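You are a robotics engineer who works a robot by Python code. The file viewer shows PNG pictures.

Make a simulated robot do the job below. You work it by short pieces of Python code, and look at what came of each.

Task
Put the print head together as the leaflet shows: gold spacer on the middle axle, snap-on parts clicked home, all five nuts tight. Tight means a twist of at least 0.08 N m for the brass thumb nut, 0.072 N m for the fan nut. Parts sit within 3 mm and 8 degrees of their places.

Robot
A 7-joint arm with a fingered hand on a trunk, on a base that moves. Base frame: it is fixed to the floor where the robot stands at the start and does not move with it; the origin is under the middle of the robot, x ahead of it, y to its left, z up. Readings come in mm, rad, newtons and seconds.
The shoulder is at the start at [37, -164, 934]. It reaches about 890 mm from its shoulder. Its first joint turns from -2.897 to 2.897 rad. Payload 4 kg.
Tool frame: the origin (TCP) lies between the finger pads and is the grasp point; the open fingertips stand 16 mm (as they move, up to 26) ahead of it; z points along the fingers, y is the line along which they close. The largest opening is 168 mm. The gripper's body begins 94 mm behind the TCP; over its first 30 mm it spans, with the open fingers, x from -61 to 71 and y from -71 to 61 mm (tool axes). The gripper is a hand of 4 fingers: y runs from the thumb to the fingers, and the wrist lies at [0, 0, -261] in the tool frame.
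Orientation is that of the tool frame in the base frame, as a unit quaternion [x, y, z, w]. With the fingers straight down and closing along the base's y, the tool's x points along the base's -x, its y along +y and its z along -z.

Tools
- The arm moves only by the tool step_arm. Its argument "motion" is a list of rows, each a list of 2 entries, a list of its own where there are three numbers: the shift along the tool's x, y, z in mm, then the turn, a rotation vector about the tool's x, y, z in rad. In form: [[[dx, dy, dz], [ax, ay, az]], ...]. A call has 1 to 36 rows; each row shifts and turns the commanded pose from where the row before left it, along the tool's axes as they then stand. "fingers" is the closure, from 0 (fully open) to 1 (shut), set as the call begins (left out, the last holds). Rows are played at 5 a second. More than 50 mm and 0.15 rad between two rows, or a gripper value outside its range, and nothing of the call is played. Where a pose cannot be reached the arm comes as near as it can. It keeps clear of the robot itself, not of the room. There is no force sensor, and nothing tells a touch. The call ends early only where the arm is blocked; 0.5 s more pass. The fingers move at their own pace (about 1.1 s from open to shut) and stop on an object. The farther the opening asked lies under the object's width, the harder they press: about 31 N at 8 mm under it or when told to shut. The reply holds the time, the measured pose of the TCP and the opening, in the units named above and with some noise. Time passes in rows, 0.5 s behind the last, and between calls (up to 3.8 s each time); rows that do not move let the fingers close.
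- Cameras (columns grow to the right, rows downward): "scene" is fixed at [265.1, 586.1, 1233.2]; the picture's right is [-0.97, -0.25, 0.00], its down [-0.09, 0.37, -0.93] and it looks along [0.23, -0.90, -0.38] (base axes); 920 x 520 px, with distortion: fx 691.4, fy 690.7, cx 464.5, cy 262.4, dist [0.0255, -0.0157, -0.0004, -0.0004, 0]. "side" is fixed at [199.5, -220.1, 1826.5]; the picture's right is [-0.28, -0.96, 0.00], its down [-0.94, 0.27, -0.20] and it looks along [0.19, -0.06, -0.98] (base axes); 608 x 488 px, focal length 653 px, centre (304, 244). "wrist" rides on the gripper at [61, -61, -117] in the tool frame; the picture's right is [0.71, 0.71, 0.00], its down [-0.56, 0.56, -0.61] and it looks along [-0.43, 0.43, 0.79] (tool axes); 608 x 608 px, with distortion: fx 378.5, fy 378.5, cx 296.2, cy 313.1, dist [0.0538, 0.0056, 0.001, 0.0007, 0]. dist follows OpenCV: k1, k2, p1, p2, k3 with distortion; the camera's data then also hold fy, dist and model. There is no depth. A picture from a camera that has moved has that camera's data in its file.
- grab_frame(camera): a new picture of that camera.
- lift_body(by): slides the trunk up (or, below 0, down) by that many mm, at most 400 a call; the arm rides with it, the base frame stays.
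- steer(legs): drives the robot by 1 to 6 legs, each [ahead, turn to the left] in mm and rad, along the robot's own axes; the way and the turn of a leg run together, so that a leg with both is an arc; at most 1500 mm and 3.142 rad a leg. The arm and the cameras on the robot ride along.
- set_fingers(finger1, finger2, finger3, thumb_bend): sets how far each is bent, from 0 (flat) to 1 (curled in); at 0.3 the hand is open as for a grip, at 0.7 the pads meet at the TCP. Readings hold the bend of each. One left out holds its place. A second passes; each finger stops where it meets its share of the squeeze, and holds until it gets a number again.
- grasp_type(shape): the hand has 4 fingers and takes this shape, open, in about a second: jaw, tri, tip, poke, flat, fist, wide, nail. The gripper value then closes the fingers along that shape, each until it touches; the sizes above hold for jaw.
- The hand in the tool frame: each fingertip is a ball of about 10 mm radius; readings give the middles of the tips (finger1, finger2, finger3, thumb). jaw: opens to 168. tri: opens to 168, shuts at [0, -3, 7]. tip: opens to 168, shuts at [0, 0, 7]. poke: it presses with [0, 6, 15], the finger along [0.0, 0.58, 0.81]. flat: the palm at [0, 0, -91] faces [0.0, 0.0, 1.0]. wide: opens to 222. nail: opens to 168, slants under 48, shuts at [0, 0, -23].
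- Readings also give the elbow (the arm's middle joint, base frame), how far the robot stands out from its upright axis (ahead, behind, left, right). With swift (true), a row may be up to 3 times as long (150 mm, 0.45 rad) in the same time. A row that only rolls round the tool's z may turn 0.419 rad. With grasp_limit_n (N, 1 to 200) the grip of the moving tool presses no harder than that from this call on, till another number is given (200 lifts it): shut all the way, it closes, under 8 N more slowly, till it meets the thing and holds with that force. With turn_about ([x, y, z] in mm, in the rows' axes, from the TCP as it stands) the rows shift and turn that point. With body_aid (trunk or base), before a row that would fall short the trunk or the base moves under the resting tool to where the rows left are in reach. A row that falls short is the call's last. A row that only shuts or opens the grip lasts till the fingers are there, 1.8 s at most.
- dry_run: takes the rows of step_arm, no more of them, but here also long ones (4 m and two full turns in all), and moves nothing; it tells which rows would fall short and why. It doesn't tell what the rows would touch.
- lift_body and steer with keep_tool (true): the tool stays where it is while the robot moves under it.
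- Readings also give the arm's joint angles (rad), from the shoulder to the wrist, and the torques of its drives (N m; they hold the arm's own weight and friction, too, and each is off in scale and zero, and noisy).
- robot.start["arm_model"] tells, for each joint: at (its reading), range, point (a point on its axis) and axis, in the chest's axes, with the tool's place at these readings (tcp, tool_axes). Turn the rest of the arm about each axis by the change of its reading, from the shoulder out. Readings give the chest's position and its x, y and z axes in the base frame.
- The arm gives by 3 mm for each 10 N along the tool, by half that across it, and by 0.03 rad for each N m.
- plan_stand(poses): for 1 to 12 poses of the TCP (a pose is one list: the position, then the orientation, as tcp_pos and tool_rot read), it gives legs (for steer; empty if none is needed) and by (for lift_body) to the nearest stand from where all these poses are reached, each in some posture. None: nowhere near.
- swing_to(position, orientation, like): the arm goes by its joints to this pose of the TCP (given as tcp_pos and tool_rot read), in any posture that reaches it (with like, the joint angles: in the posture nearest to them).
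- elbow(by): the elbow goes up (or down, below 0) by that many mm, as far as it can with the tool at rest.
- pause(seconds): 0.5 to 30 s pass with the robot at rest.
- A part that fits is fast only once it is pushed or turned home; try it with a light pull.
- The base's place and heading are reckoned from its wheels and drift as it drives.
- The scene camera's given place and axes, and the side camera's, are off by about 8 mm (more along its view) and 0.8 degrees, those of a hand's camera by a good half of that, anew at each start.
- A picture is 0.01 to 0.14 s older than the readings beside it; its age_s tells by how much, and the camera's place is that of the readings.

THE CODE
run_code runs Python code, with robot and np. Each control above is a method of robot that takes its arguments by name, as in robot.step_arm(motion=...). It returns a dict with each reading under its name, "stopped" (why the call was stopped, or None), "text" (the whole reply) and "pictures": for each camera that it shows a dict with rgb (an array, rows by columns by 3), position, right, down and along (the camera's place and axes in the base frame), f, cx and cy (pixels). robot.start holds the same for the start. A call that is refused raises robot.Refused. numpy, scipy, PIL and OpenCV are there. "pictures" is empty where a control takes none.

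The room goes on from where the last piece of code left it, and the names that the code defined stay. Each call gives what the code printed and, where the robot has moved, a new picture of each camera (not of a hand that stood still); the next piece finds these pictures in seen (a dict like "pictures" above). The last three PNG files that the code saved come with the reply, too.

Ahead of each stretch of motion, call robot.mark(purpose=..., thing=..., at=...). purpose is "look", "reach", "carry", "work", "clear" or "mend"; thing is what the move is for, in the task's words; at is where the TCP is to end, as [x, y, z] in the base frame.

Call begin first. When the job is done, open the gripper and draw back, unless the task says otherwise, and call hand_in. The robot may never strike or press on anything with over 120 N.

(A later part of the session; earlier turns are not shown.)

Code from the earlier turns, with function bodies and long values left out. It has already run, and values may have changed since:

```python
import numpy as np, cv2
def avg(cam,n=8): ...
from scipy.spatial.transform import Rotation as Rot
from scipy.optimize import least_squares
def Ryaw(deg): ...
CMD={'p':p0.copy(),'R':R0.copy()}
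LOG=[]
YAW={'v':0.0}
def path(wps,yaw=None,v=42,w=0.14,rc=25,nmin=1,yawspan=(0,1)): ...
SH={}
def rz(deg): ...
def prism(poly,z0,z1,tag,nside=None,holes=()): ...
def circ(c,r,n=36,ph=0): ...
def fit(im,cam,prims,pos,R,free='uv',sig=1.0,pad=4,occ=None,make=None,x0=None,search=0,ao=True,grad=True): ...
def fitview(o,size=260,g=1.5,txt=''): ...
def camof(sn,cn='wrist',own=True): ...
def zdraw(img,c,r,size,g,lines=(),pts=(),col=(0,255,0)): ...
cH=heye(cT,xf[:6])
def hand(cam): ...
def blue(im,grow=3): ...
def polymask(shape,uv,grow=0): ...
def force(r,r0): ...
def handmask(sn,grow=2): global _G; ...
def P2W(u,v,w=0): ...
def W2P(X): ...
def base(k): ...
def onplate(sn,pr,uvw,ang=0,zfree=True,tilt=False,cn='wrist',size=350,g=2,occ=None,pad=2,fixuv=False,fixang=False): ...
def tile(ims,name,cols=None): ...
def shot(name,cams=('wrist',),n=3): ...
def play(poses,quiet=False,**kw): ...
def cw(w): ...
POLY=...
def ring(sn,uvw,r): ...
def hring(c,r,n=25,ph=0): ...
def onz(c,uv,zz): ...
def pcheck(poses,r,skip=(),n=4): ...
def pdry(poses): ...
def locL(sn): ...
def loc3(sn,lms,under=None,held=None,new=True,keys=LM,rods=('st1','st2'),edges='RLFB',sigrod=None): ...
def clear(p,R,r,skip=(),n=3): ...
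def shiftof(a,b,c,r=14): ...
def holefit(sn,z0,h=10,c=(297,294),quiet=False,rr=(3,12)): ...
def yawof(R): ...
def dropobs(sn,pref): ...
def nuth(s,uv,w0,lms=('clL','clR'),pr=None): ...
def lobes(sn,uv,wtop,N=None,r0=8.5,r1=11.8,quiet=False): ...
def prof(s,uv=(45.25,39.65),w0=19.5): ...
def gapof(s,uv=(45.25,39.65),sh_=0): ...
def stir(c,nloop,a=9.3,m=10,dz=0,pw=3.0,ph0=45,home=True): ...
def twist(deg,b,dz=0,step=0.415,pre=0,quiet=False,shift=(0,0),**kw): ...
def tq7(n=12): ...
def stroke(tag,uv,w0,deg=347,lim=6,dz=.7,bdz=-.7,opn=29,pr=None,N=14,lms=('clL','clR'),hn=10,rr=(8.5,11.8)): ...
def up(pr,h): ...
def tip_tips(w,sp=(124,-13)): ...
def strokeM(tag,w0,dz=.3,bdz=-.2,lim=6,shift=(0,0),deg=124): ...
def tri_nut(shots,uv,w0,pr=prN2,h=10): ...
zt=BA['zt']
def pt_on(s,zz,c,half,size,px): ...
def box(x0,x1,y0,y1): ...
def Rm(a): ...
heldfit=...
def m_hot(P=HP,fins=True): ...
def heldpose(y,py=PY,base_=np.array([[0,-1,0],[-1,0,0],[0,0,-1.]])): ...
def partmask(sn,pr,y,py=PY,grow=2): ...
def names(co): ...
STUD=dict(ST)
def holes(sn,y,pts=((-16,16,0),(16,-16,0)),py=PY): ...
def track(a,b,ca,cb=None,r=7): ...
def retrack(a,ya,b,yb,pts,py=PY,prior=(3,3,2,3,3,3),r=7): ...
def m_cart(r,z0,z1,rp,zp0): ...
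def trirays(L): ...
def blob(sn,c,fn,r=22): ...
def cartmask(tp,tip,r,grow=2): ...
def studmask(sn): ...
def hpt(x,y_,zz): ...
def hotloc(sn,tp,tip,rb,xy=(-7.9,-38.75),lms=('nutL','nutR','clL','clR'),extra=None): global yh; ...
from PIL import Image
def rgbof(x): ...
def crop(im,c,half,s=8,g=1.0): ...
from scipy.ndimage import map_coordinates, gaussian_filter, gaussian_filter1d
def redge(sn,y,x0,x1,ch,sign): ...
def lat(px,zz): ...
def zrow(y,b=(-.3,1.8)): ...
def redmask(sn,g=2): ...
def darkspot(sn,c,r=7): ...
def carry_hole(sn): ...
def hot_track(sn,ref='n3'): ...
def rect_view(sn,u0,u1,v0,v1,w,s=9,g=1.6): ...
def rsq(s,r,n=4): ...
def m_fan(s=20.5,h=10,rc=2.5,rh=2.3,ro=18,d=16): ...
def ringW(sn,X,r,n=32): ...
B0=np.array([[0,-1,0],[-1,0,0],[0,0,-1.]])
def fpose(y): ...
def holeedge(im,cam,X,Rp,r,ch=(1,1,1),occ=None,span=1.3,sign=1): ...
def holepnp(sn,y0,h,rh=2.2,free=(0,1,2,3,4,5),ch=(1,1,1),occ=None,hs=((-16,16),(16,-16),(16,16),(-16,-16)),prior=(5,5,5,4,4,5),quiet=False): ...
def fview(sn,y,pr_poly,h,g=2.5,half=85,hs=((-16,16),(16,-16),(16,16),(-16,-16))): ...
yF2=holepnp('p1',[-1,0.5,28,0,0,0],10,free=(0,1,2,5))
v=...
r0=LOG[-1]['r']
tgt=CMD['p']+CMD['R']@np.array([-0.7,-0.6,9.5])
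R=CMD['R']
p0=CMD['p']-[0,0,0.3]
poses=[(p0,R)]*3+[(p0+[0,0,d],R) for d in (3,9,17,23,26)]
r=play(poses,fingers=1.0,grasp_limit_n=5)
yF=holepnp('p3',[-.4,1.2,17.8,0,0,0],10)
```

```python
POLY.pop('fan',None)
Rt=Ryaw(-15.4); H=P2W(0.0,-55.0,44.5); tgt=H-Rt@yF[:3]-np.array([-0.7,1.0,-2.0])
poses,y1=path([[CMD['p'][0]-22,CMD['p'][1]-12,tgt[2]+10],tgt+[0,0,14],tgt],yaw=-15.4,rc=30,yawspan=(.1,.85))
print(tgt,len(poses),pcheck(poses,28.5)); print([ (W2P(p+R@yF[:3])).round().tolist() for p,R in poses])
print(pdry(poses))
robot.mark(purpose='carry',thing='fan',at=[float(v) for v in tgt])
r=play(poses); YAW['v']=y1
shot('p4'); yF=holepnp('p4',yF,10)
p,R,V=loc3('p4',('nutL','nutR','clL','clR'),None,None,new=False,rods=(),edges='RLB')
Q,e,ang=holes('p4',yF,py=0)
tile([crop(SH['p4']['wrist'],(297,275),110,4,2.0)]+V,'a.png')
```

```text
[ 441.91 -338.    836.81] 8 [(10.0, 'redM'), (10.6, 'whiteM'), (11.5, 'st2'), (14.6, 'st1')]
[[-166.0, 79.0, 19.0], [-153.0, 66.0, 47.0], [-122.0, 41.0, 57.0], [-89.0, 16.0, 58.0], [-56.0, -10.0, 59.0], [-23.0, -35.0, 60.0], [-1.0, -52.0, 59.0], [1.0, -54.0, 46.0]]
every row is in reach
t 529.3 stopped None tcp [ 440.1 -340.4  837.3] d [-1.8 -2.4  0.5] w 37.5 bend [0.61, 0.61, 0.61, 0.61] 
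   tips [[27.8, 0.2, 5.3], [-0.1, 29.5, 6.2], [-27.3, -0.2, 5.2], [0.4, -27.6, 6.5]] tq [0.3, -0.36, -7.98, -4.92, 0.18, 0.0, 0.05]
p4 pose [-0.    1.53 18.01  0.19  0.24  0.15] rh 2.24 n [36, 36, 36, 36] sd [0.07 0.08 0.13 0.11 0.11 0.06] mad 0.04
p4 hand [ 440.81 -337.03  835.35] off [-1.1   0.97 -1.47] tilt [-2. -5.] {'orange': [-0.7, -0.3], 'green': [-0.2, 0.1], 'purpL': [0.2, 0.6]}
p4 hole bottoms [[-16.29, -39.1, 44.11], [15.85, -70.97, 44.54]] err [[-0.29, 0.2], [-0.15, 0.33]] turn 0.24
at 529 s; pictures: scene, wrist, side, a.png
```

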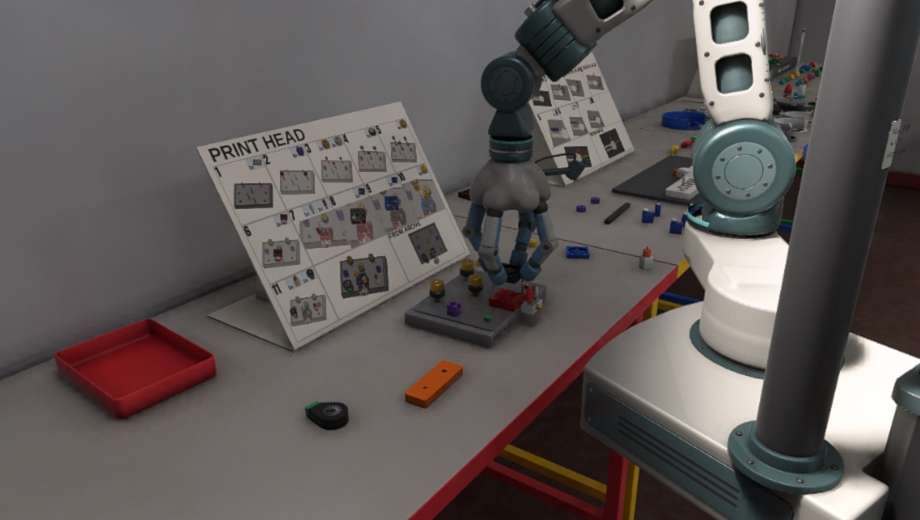

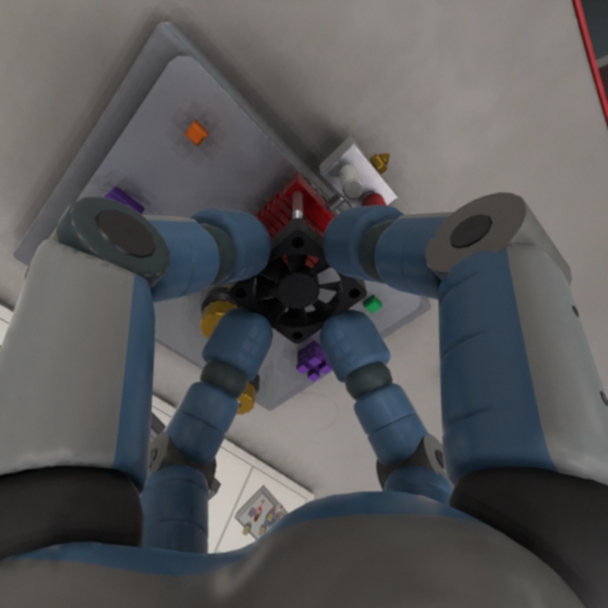

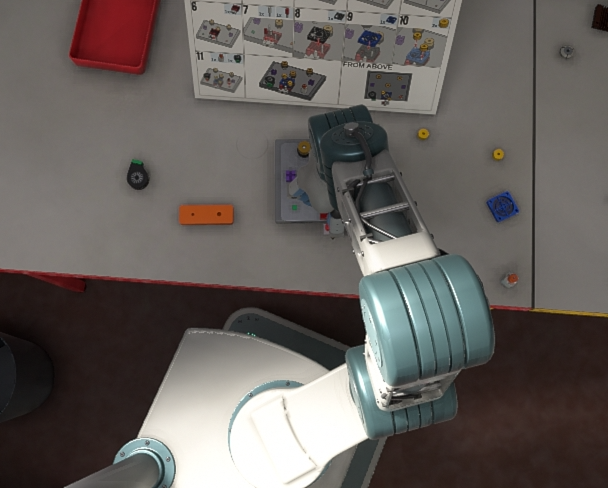

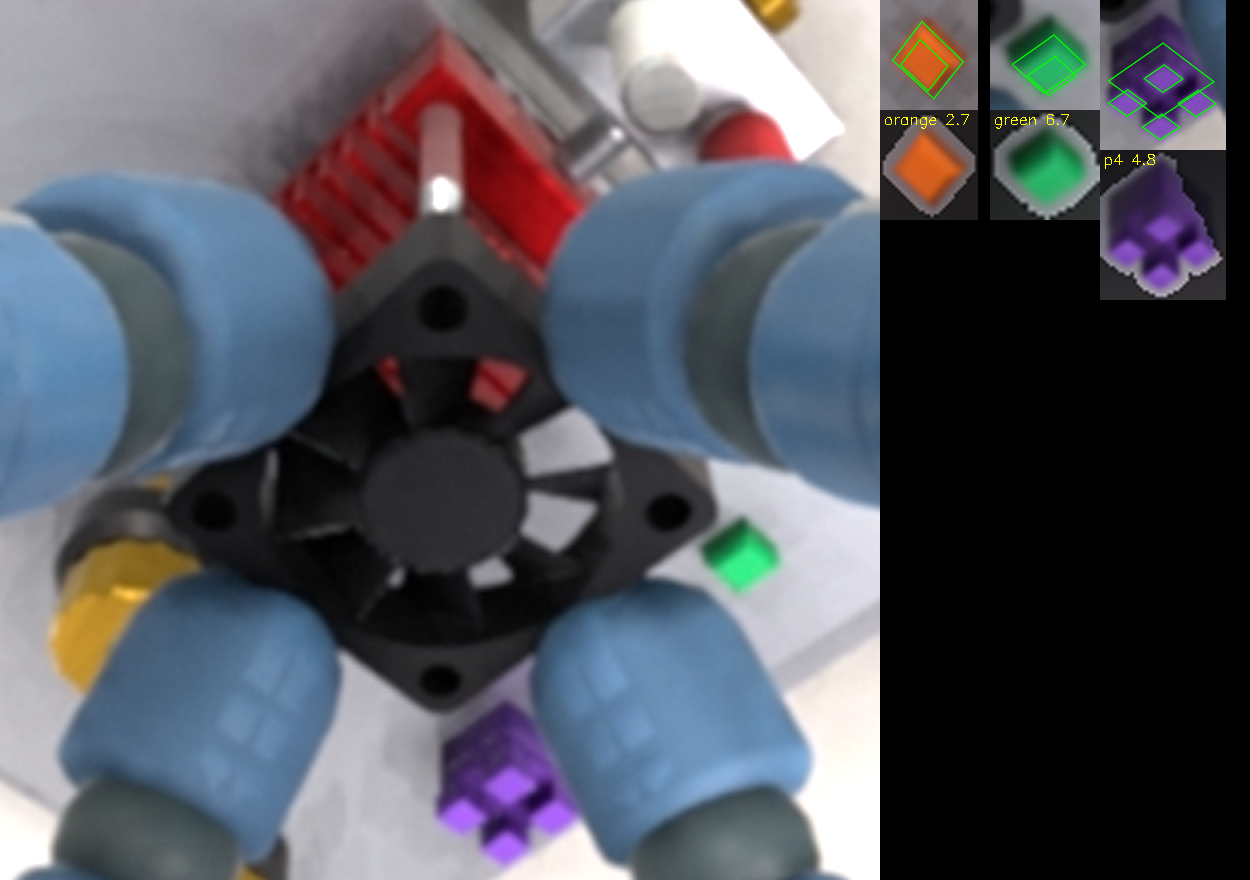

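```python
def fanloc(sn,y,h=10,lms=('nutL','nutR','clL','clR'),**k):
    y=holepnp(sn,y,h,**k); p,R,V=loc3(sn,lms,None,None,new=False,rods=(),edges='RLB'); Q,e,ang=holes(sn,y,py=0)
    c=camof(sn); cp,Rp=fpose(y); hb=cp+Rp@[16,-16,0]
    # sideways offset of the near stud against the near hole, straight from the picture
    out=[]
    for w in (20,24,28):
        q=c.proj(P2W(*STUD['st2'],w)); xr,g1=redge(sn,q[1],q[0]+1.5,q[0]+8,(0,1,1),-1); xl,g2=redge(sn,q[1],q[0]-8,q[0]-1.5,(0,1,1),1); out.append(round((xr+xl)/2-q[0],2))
    print('   stud seen minus model px',out); return y,Q,e,ang
r0=LOG[-1]['r']
tgt=CMD['p']+np.array([0.1,-0.6,-3.0]); robot.mark(purpose='work',thing='fan',at=[float(v) for v in tgt-[0,0,8]])
r=play([(CMD['p']+(tgt-CMD['p'])*a,CMD['R']) for a in (.6,1)])
shot('p5'); yF,Q,e,ang=fanloc('p5',yF)
tile([crop(SH['p5']['wrist'],(297,235),55,8,2.0)],'a.png')
```

```text
t 529.9 stopped None tcp [ 440.6 -339.4  834.7] d [-1.4 -0.8  0.9] w 37.5 bend [0.61, 0.61, 0.61, 0.61] 
   tips [[27.8, 0.2, 5.3], [-0.1, 29.5, 6.2], [-27.3, -0.2, 5.2], [0.4, -27.6, 6.5]] tq [0.76, -0.1, -7.93, -4.91, 0.08, -0.12, -0.01]
p5 pose [ 0.03  1.48 17.92  0.24  0.22  0.14] rh 2.24 n [36, 36, 36, 36] sd [0.07 0.07 0.12 0.11 0.11 0.06] mad 0.04
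p5 hand [ 440.49 -336.98  832.77] off [-1.52  1.62 -1.04] tilt [-2. -6.] {'orange': [-0.4, -0.5], 'green': [-0.2, 0.0], 'purpL': [-0.0, 0.2]}
p5 hole bottoms [[-16.18, -39.46, 41.59], [15.96, -71.31, 42.08]] err [[-0.18, -0.16], [-0.04, -0.01]] turn 0.26
   stud seen minus model px [np.float64(-0.5), np.float64(-0.52), np.float64(0.9)]
at 530 s; pictures: scene, wrist, side, a.png
```

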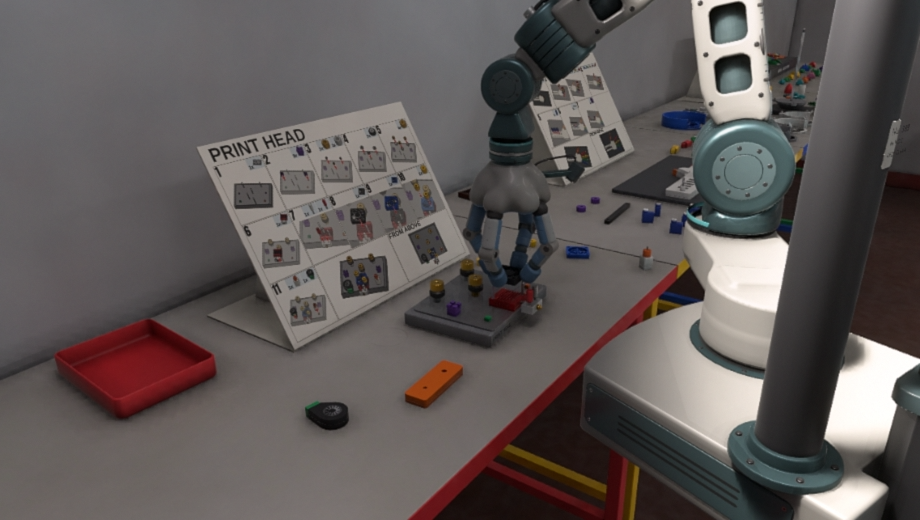

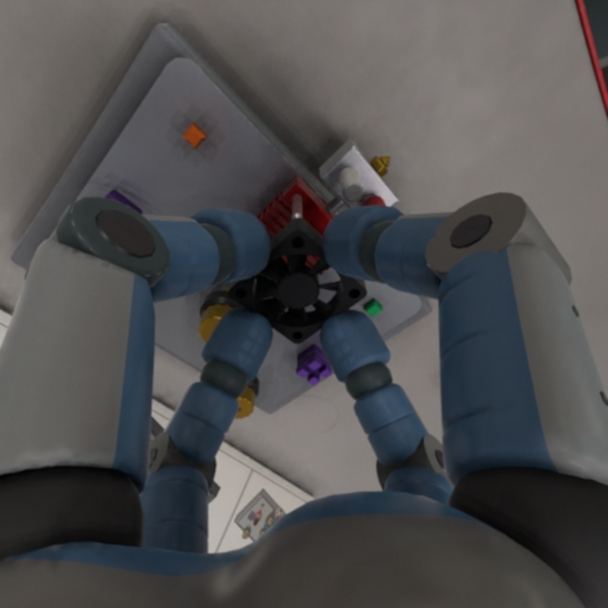

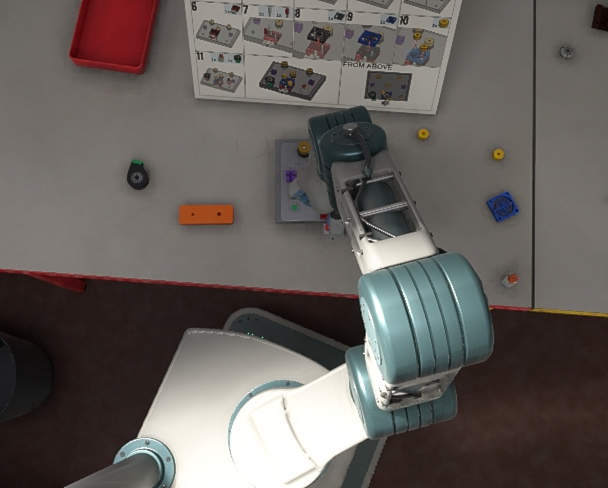

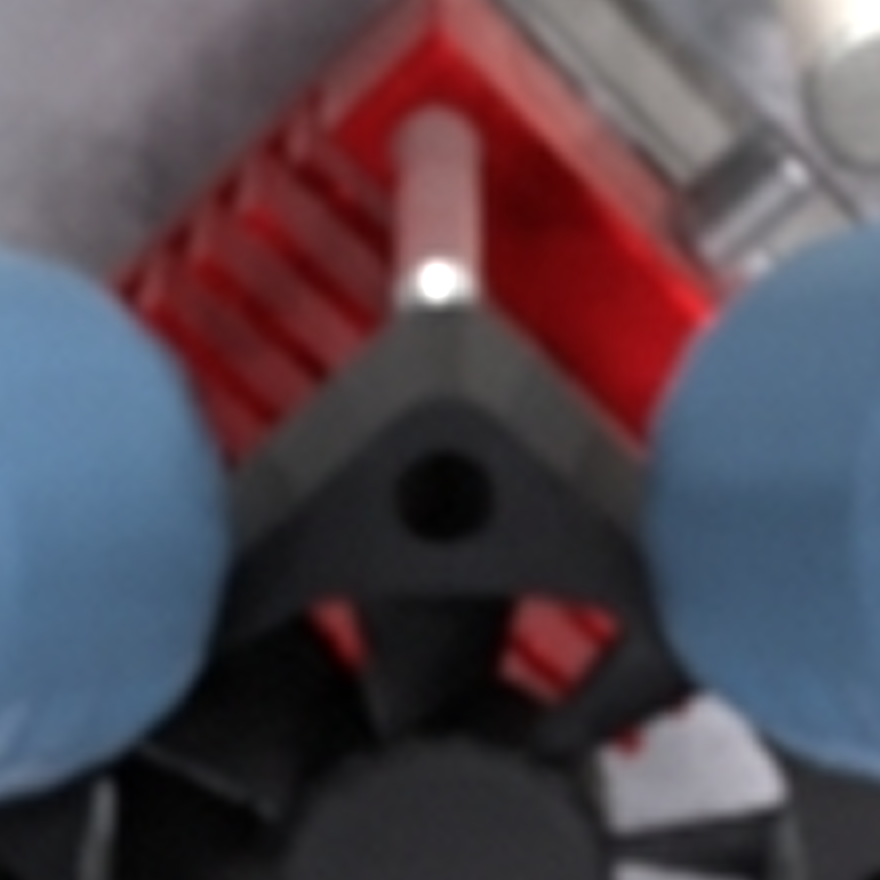

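```python
p0=CMD['p']+np.array([0.35,-0.5,0])
r=play([(p0-[0,0,d],CMD['R']) for d in (.8,1.8,3,4.5,6,7)])
shot('p6'); yF6,Q,e,ang=fanloc('p6',yF); print(force(r,r0))
p,R=hand(camof('p6')); print(clear(p,R,28.5),clear(p,R,33))
tile([crop(SH[k]['wrist'],(317,245),85,5,2.0) for k in ('p5','p6')],'a.png')
```

```text
t 531.4 stopped None tcp [ 440.7 -340.1  825.7] d [-1.7 -1.  -1.1] w 37.8 bend [0.61, 0.61, 0.62, 0.61] 
   tips [[27.8, 0.2, 5.3], [-0.1, 29.5, 6.2], [-27.3, -0.2, 5.2], [-0.5, -26.1, 5.5]] tq [0.47, -0.06, -8.09, -4.74, 0.12, -0.15, -0.01]
p6 pose [ 0.02  1.5  17.97  0.36  0.17  0.13] rh 2.21 n [36, 36, 36, 36] sd [0.07 0.08 0.13 0.12 0.11 0.07] mad 0.05
p6 hand [ 441.13 -337.81  825.08] off [-1.23  1.29 -1.73] tilt [-1. -6.] {'orange': [-0.2, -0.8], 'green': [-0.6, 0.1], 'purpL': [0.1, 0.1]}
p6 hole bottoms [[-15.59, -38.59, 33.86], [16.55, -70.44, 34.33]] err [[0.41, 0.71], [0.55, 0.86]] turn 0.26
   stud seen minus model px [np.float64(-0.7), np.float64(-0.75), np.float64(-0.4)]
[ 0.1   0.47 -0.03]
[(1.3, 'whiteM'), (1.6, 'redM'), (6.8, 'st2')] [(0.3, 'whiteM'), (0.6, 'redM'), (4.8, 'nutM')]
at 531 s; pictures: scene, wrist, side, a.png
```

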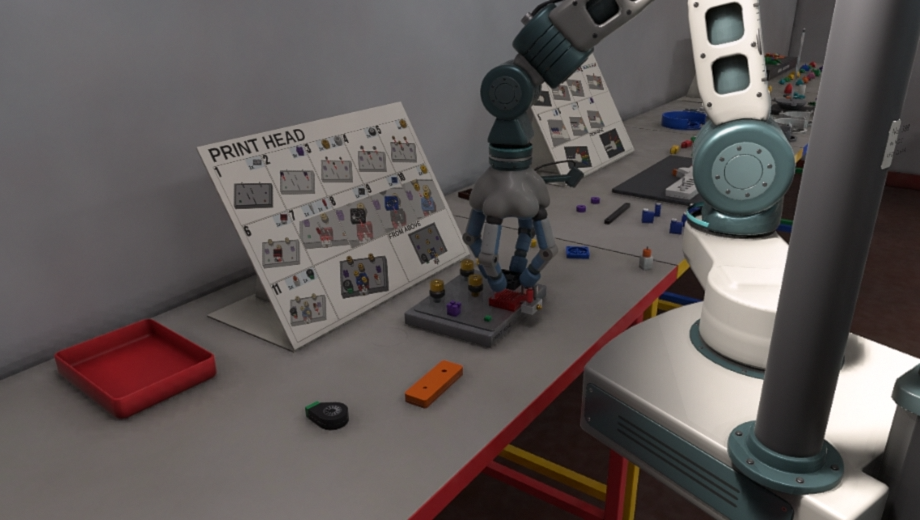

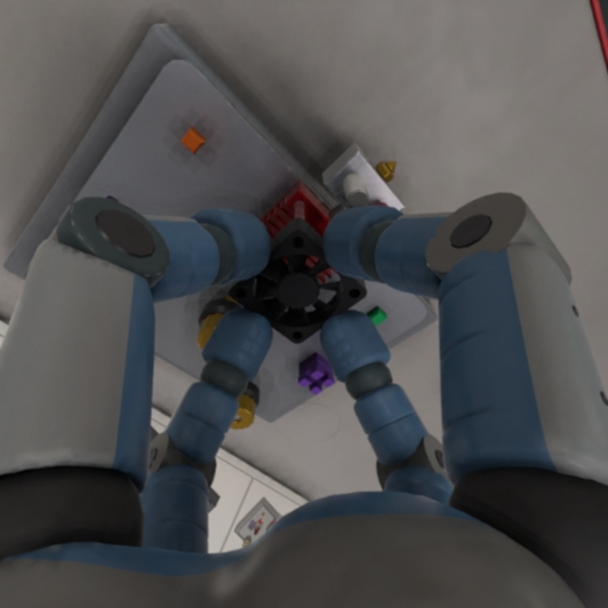

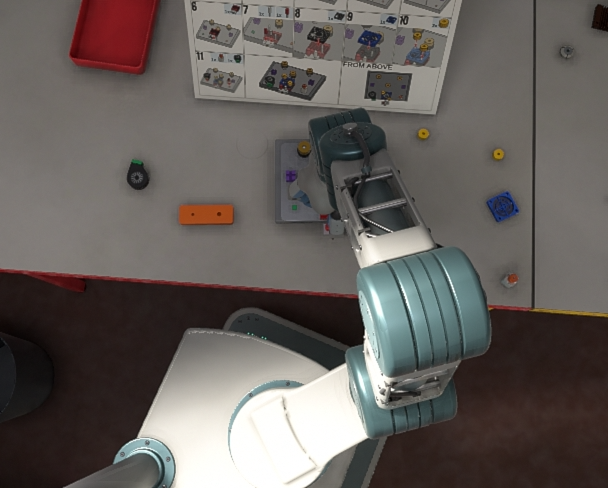

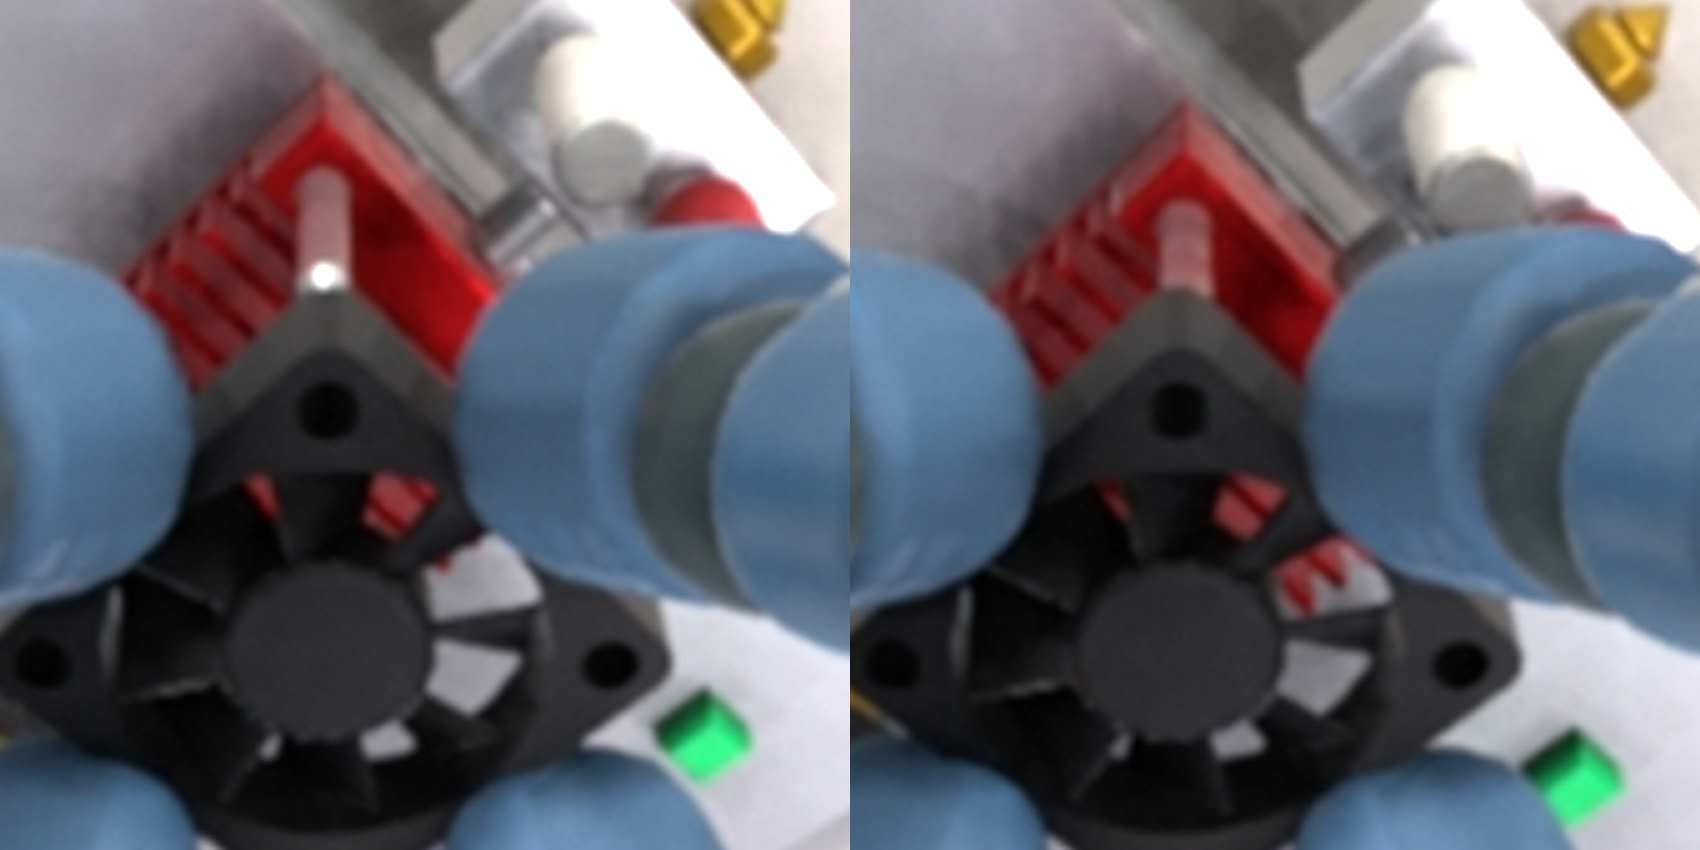

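```python
R=CMD['R']; p0=CMD['p']+np.array([-0.3,0.3,0])
poses=[(p0,R)]*3+[(p0+[0,0,d],R) for d in (4,12,20,25)]
robot.mark(purpose='clear',thing='fan',at=[float(v) for v in poses[-1][0]])
r=play(poses,fingers=cw(47),grasp_limit_n=30)
shot('p7',('wrist','scene'))
p,R_,V=loc3('p7',('nutL','nutR','clL','clR'),None,None,new=False,rods=(),edges='RLB')
prF=m_fan(20.4,10,3.5,2.25)
y,v=onplate('p7',prF,(0.2,-54.9,12),ang=0,zfree=True,size=500,g=2.2,occ=blue(SH['p7']['wrist'],2)|studmask('p7')|polymask((608,608,3),ring('p7',(0.2,-54.9,22),16),0),pad=3)
tile([crop(SH['p7']['wrist'],(297,220),85,5,2.0),crop(SH['p7']['scene'],(520,295),40,10,1.4)],'a.png')
```

```text
t 533.8 stopped None tcp [ 439.7 -339.6  851.4] d [-2.4 -0.8 -0.4] w 46.5 bend [0.59, 0.59, 0.59, 0.59] 
   tips [[33.5, 0.1, 7.8], [0.0, 32.8, 6.4], [-32.7, 0.1, 6.4], [0.1, -33.3, 7.3]] tq [0.31, 0.32, -7.34, -5.48, 0.05, -0.01, -0.02]
p7 hand [ 441.09 -337.93  849.46] off [-0.97  0.88 -2.35] tilt [-1. -6.] {'orange': [-0.4, -0.2], 'green': [-0.2, 0.2], 'purpL': [0.1, 0.4]}
p7 wrist uvw [  0.13 -54.52  10.99] yaw/tilt [-0.02  0.    0.  ] sd [0.1  0.08 0.19 0.26] rms 6.0
at 534 s; pictures: scene, wrist, side, a.png
```

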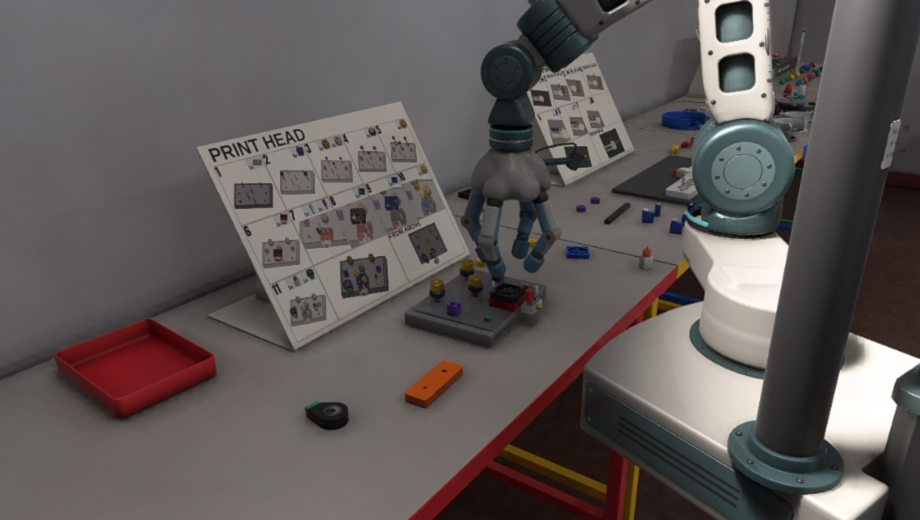

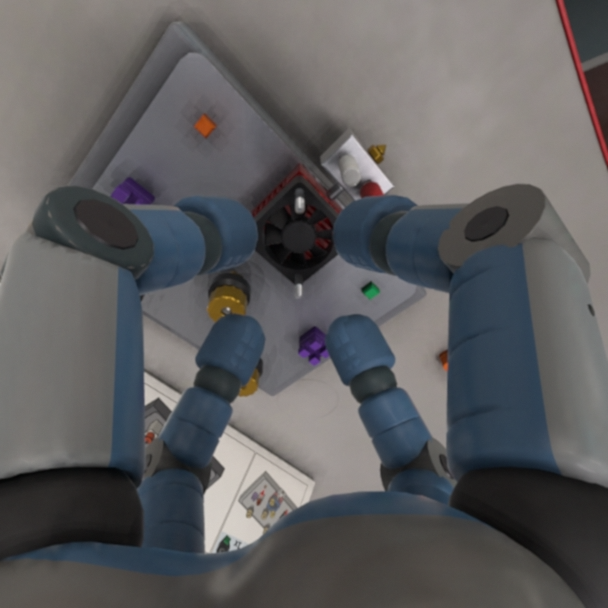

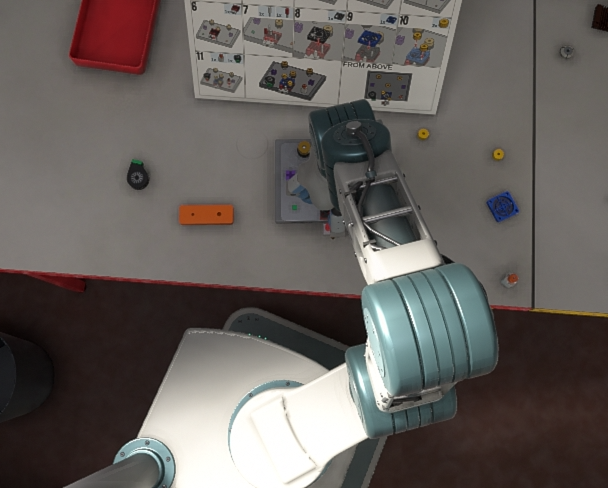

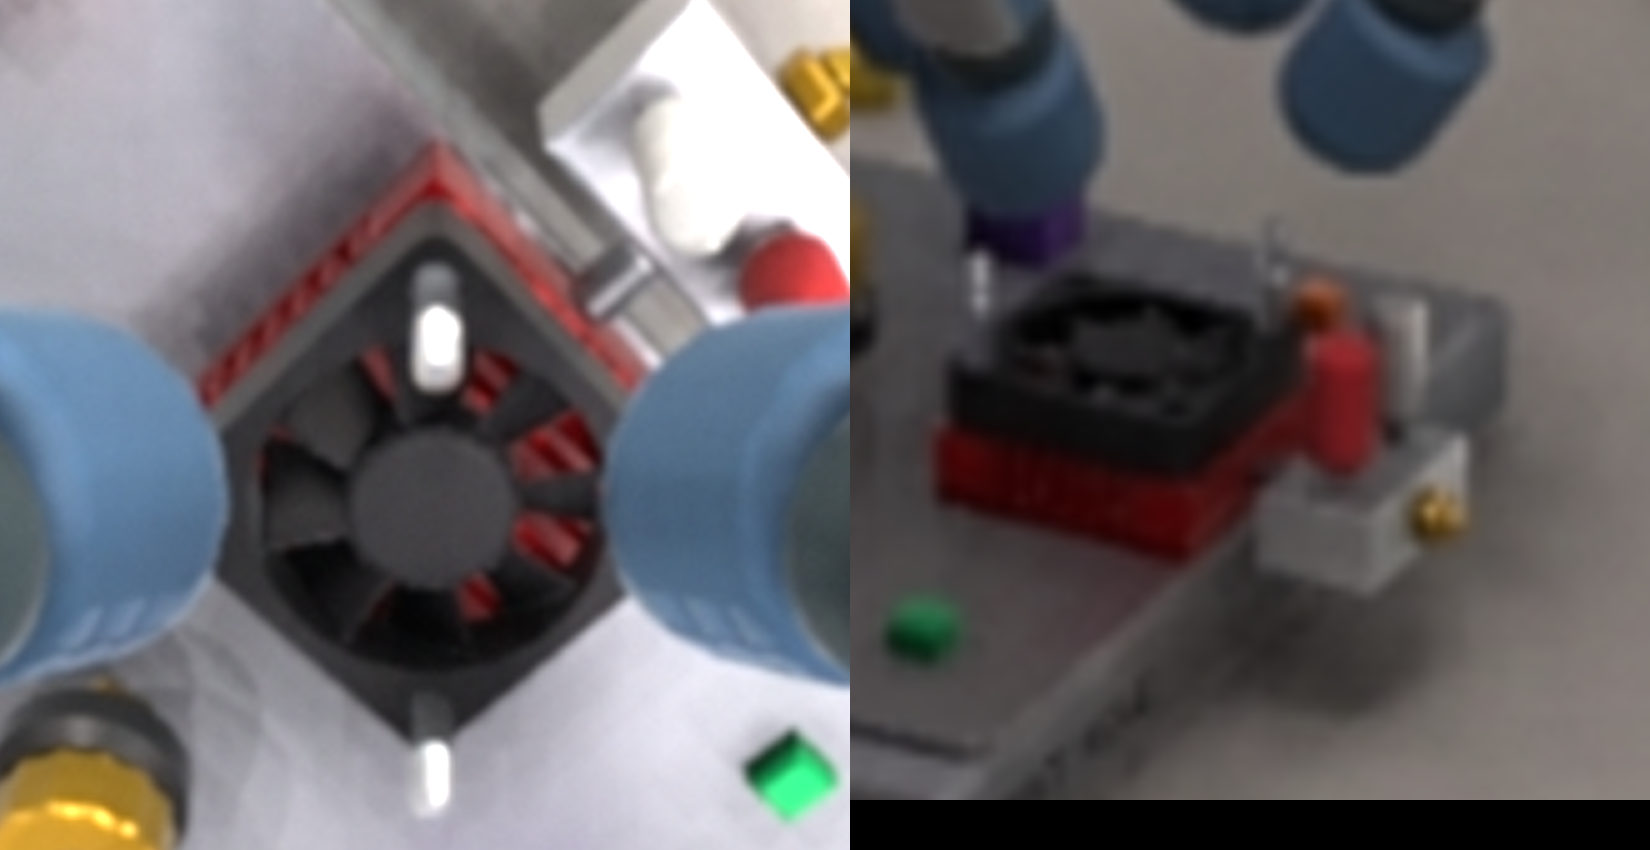

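```python
POLY['fanM']=([P2W(a,b,0)[:2] for a,b in ((-20.3,-34.3),(20.7,-34.3),(20.7,-75.3),(-20.3,-75.3))],24.5+22)
Gc=base('guard'); print(Gc)
cand=[]
for k in SH:
    if 'wrist' not in SH[k]: continue
    try: c=camof(k)
    except Exception as e: continue
    X=Gc+[0,0,6]; 
    if (X-c.t)@c.R[:,2]<50: continue
    q=c.proj(X); d=np.linalg.norm(c.t-X)
    if 35<q[0]<573 and 35<q[1]<480:
        try: hm=handmask(k,0)
        except Exception: continue
        qq=c.proj(X+np.array([[a,b,0] for a in(-18,0,18) for b in (-18,0,18)])).astype(int); qq=np.clip(qq,0,607)
        if hm[qq[:,1],qq[:,0]].sum()<=1: cand.append((round(d),k,q.round()))
cand.sort(key=lambda t:t[0]); print(cand[:14])
tile([crop(SH[k]['wrist'],q,50,4,1.8) for d,k,q in cand[:8]],'a.png',4)
```

```text
[ 364.55 -614.65  748.47]
[]
Traceback (most recent call last):
  File "code310", line 17, in <module>
    tile([crop(SH[k]['wrist'],q,50,4,1.8) for d,k,q in cand[:8]],'a.png',4)
    ~~~~^^^^^^^^^^^^^^^^^^^^^^^^^^^^^^^^^^^^^^^^^^^^^^^^^^^^^^^^^^^^^^^^^^^
  File "code46", line 6, in tile
    w=max(r.shape[1] for r in rows); T=np.vstack([np.pad(r,((0,0),(0,w-r.shape[1]),(0,0))) for r in rows])
ValueError: max() iterable argument is empty
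at 534 s; pictures: none, as the robot has not moved
```

```python
cand=[]
for k in SH:
    if 'wrist' not in SH[k]: continue
    try: c=camof(k)
    except Exception as e: continue
    X=Gc+[0,0,6]; q=c.proj(X); d=np.linalg.norm(c.t-X)
    if 15<q[0]<593 and 15<q[1]<500 and np.linalg.norm(c.ray(q)/np.linalg.norm(c.ray(q))-(X-c.t)/d)<.05:
        f=SH[k]['wrist']['rgb'].astype(float); x,y=int(q[0]),int(q[1]); W=f[max(0,y-40):y+40,max(0,x-40):x+40]; n=((W[...,2]>2.2*W[...,0])&(W[...,2]>1.6*W[...,1])&(W[...,2]>30)).sum()
        cand.append((int(n),round(d),k,q.round()))
cand.sort(key=lambda t:-t[0]); print(cand[:14])
tile([crop(SH[k]['wrist'],q,50,4,1.8) for n,d,k,q in cand[:8]],'a.png',4)
```

```text
[(1024, 189, 'h1', array([151., 301.])), (925, 178, 'h2', array([139., 319.])), (158, 193, 'h3', array([153., 295.])), (0, 498, 'start', array([ 21., 120.])), (0, 369, 'd11', array([ 60., 465.])), (0, 366, 'd12', array([ 62., 470.])), (0, 364, 'd13', array([ 57., 475.])), (0, 363, 'd14', array([ 53., 481.])), (0, 363, 'd15', array([ 54., 482.])), (0, 369, 'h21', array([535., 452.]))]
at 534 s; pictures: a.png
```

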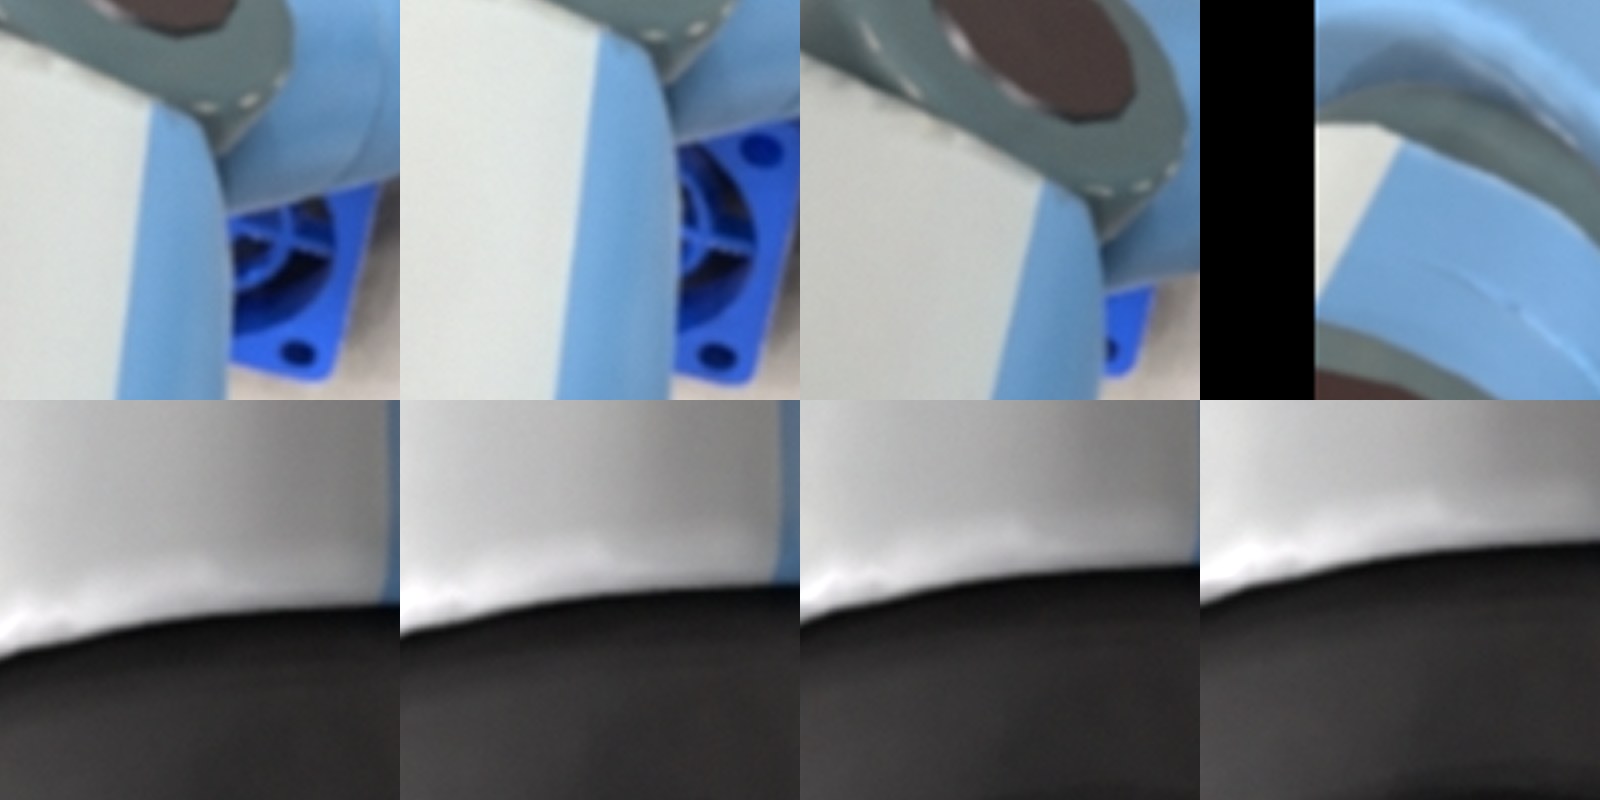

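```python
c=camof('h2'); q=cand[1][3]
def dspot(sn,c,r=8):
    f=SH[sn]['wrist']['f32'][...,2]; yy,xx=np.mgrid[int(c[1])-r:int(c[1])+r+1,int(c[0])-r:int(c[0])+r+1]; W=f[yy,xx]; w=np.clip(np.percentile(W,70)*.85-W,0,None)*(np.hypot(xx-c[0],yy-c[1])<r-1); return np.array([(w*xx).sum(),(w*yy).sum()])/w.sum()
a=dspot('h2',(179.5,306.5)); b=dspot('h2',(168.25,358)); print(a,b)
for h in (4,6,8,10):
    A,B=onz(c,a,zt+h),onz(c,b,zt+h); d=B-A; n=np.array([-d[1],d[0],0])/np.linalg.norm(d); C=(A+B)/2; C=C+16*n*np.sign((Gc-C)@n); print(h,np.linalg.norm(d).round(2),C.round(1),np.degrees(np.arctan2(d[1],d[0])).round(1))
SH['p7']['side']=avg('side',6)
V=[]
for cn in ('side','scene'):
    cam=camof('p7',cn); im=SH['p7'][cn]; x0=[364.5,-614.6,10,8]
    best=None
    for a0 in (0,20,40,60):
        mk=lambda x:([prism(rsq(20.4,3),0,x[3],'g')],[x[0],x[1],zt],rz(x[2])); x0[2]=a0
        o=fit(im,cam,*mk(x0),make=mk,x0=(x0,[.5,.5,1.5,.5]),ao=False,pad=3,sig=.6)
        if best is None or o['rms']<best['rms']: best=o
    print(cn,best['x'],best['rms']); V.append(fitview(best,400,1.5,cn))
tile(V,'a.png')
```

```text
[178.5  306.23] [168.19 358.04]
4 32.99 [ 370.4 -615.   752.5] 9.6
6 32.48 [ 368.5 -615.1  754.5] 9.6
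8 31.97 [ 366.5 -615.2  756.5] 9.6
10 31.46 [ 364.5 -615.3  758.5] 9.6
side [ 366.31 -615.31    9.34    5.86] 10.160643701954486
scene [ 366.08 -614.54    8.99    7.1 ] 8.236330848837452
at 534 s; pictures: a.png
```

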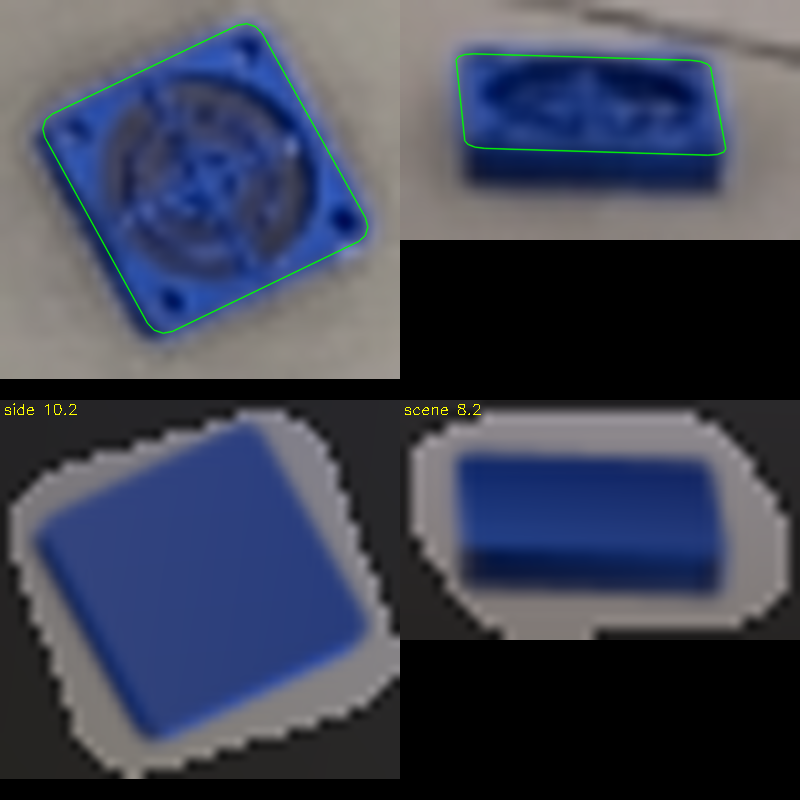

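```python
Gc=np.array([366.4,-615.2,zt]); yw=9.5
tgt=Gc+[0,0,28]-np.array([-0.8,1.0,-2.0])-Ryaw(yw)@np.array([0,1.2,0])
poses,y1=path([[tgt[0]+12,tgt[1]+45,CMD['p'][2]-6],tgt+[0,0,18],tgt],yaw=yw,rc=50,yawspan=(0,.75))
print(tgt,len(poses),pcheck(poses,36,n=4))
print(pdry(poses))
robot.mark(purpose='reach',thing='fan guard',at=[float(v) for v in tgt-[0,0,11]])
r=play(poses,fingers=cw(53)); YAW['v']=y1
shot('q1')
def fingm(im,g=1):
    f=cv2.GaussianBlur(im['f32'],(0,0),1.0); R,G,B=f[...,0],f[...,1],f[...,2]
    m=((B-R)>0.22*B+2)&(G>R+3)&(G>0.62*B)&(B>G); m=cv2.morphologyEx(m.astype(np.uint8),cv2.MORPH_OPEN,np.ones((7,7),np.uint8))
    return cv2.dilate(m,cv2.getStructuringElement(cv2.MORPH_ELLIPSE,(2*g+1,2*g+1)))>0
Image.fromarray(crop(SH['q1']['wrist'],(297,280),110,4,1.8)).save('a.png')
```

```text
[ 367.4  -617.38  778.47] 10 [(2.5, 'guard'), (19.1, 'st2'), (20.3, 'st1'), (24.0, 'whiteM')]
every row is in reach
t 537.0 stopped None tcp [ 366.6 -618.5  779.6] d [-0.8 -1.1  1.1] w 52.5 bend [0.57, 0.57, 0.57, 0.58] 
   tips [[36.3, 0.8, 6.5], [1.1, 35.9, 7.2], [-35.5, 0.4, 7.5], [0.1, -36.0, 6.0]] tq [0.34, 0.17, -12.95, -5.25, 0.11, -0.04, 0.01]
at 537 s; pictures: scene, wrist, side, a.png
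```

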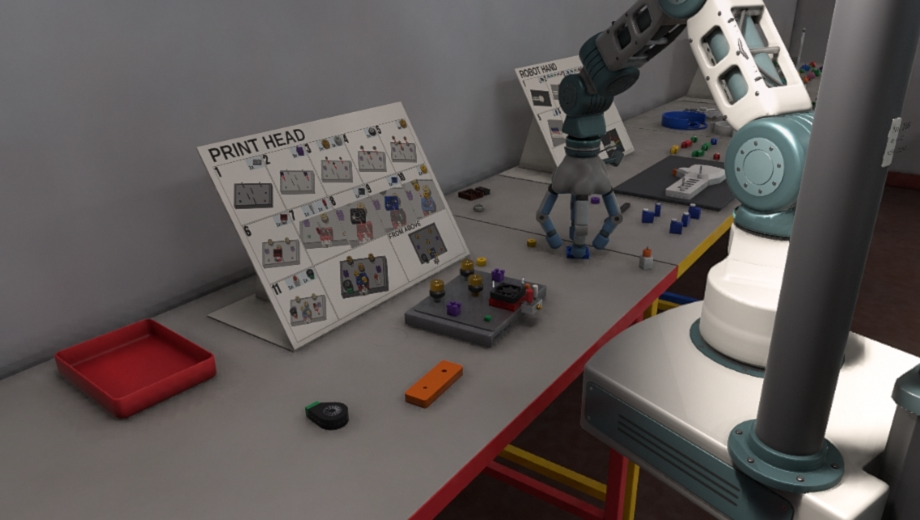

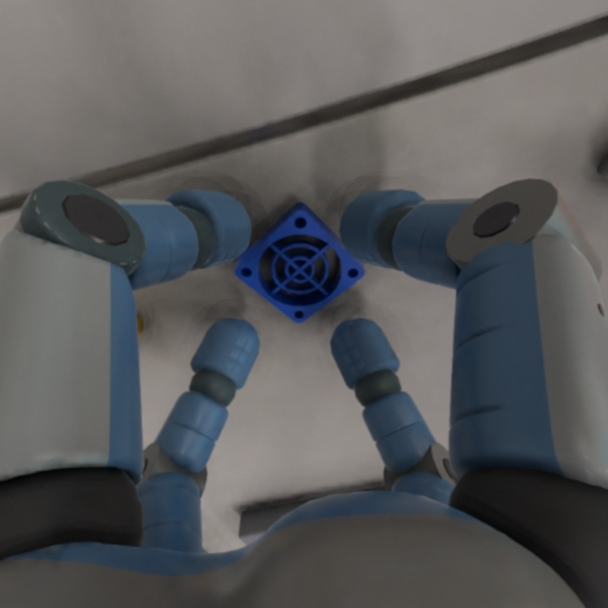

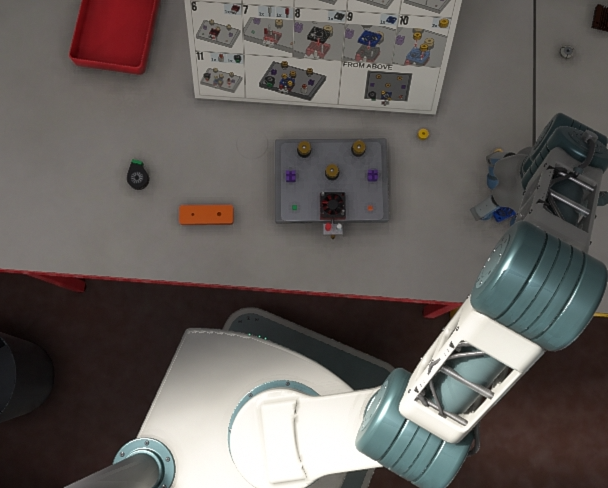

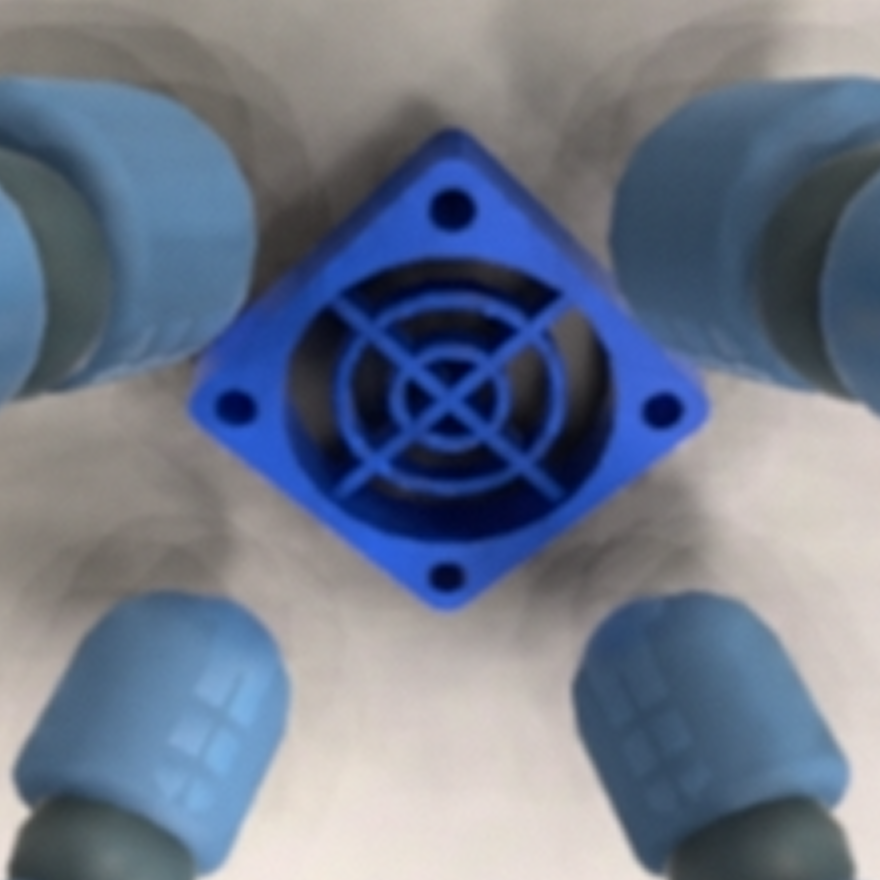

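```python
oc0=np.zeros((608,608),bool)
yG=holepnp('q1',[2,1.5,29,0,0,0.5],8,ch=(0,0,1),occ=oc0)
def m_guard(h=8,s=20.3,rc=3.5): return [prism(rsq(s,rc),0,h,'g',holes=[circ((a*16,b*16),2.25,16) for a in(-1,1) for b in(-1,1)]+[circ((0,0),17,36)])]
im=SH['q1']['wrist']; cp,Rp=fpose(yG); top=cp+Rp@[0,0,8]
mk=lambda x:(m_guard(x[0],x[1],x[2]),top-Rp@[0,0,x[0]],Rp)
o=fit(im,cH,*mk([8,20.3,3.5]),make=mk,x0=([8,20.3,3.5],[.2,.1,.3]),ao=False,occ=fingm(im,2)|polymask((608,608,3),hring(top,16),0),pad=3); print(o['x'],o['rms'])
tile([fview('q1',yG,rsq(20.3,3.5),8,g=1.6),fitview(o,400,1.5,'g')],'a.png')
```

```text
q1 pose [ 1.39  1.45 29.46 -0.4  -0.27  0.38] rh 2.15 n [36, 36, 36, 36] sd [0.06 0.07 0.12 0.12 0.13 0.06] mad 0.04
[14.06 20.43  2.75] 9.721534505191581
at 537 s; pictures: a.png
```

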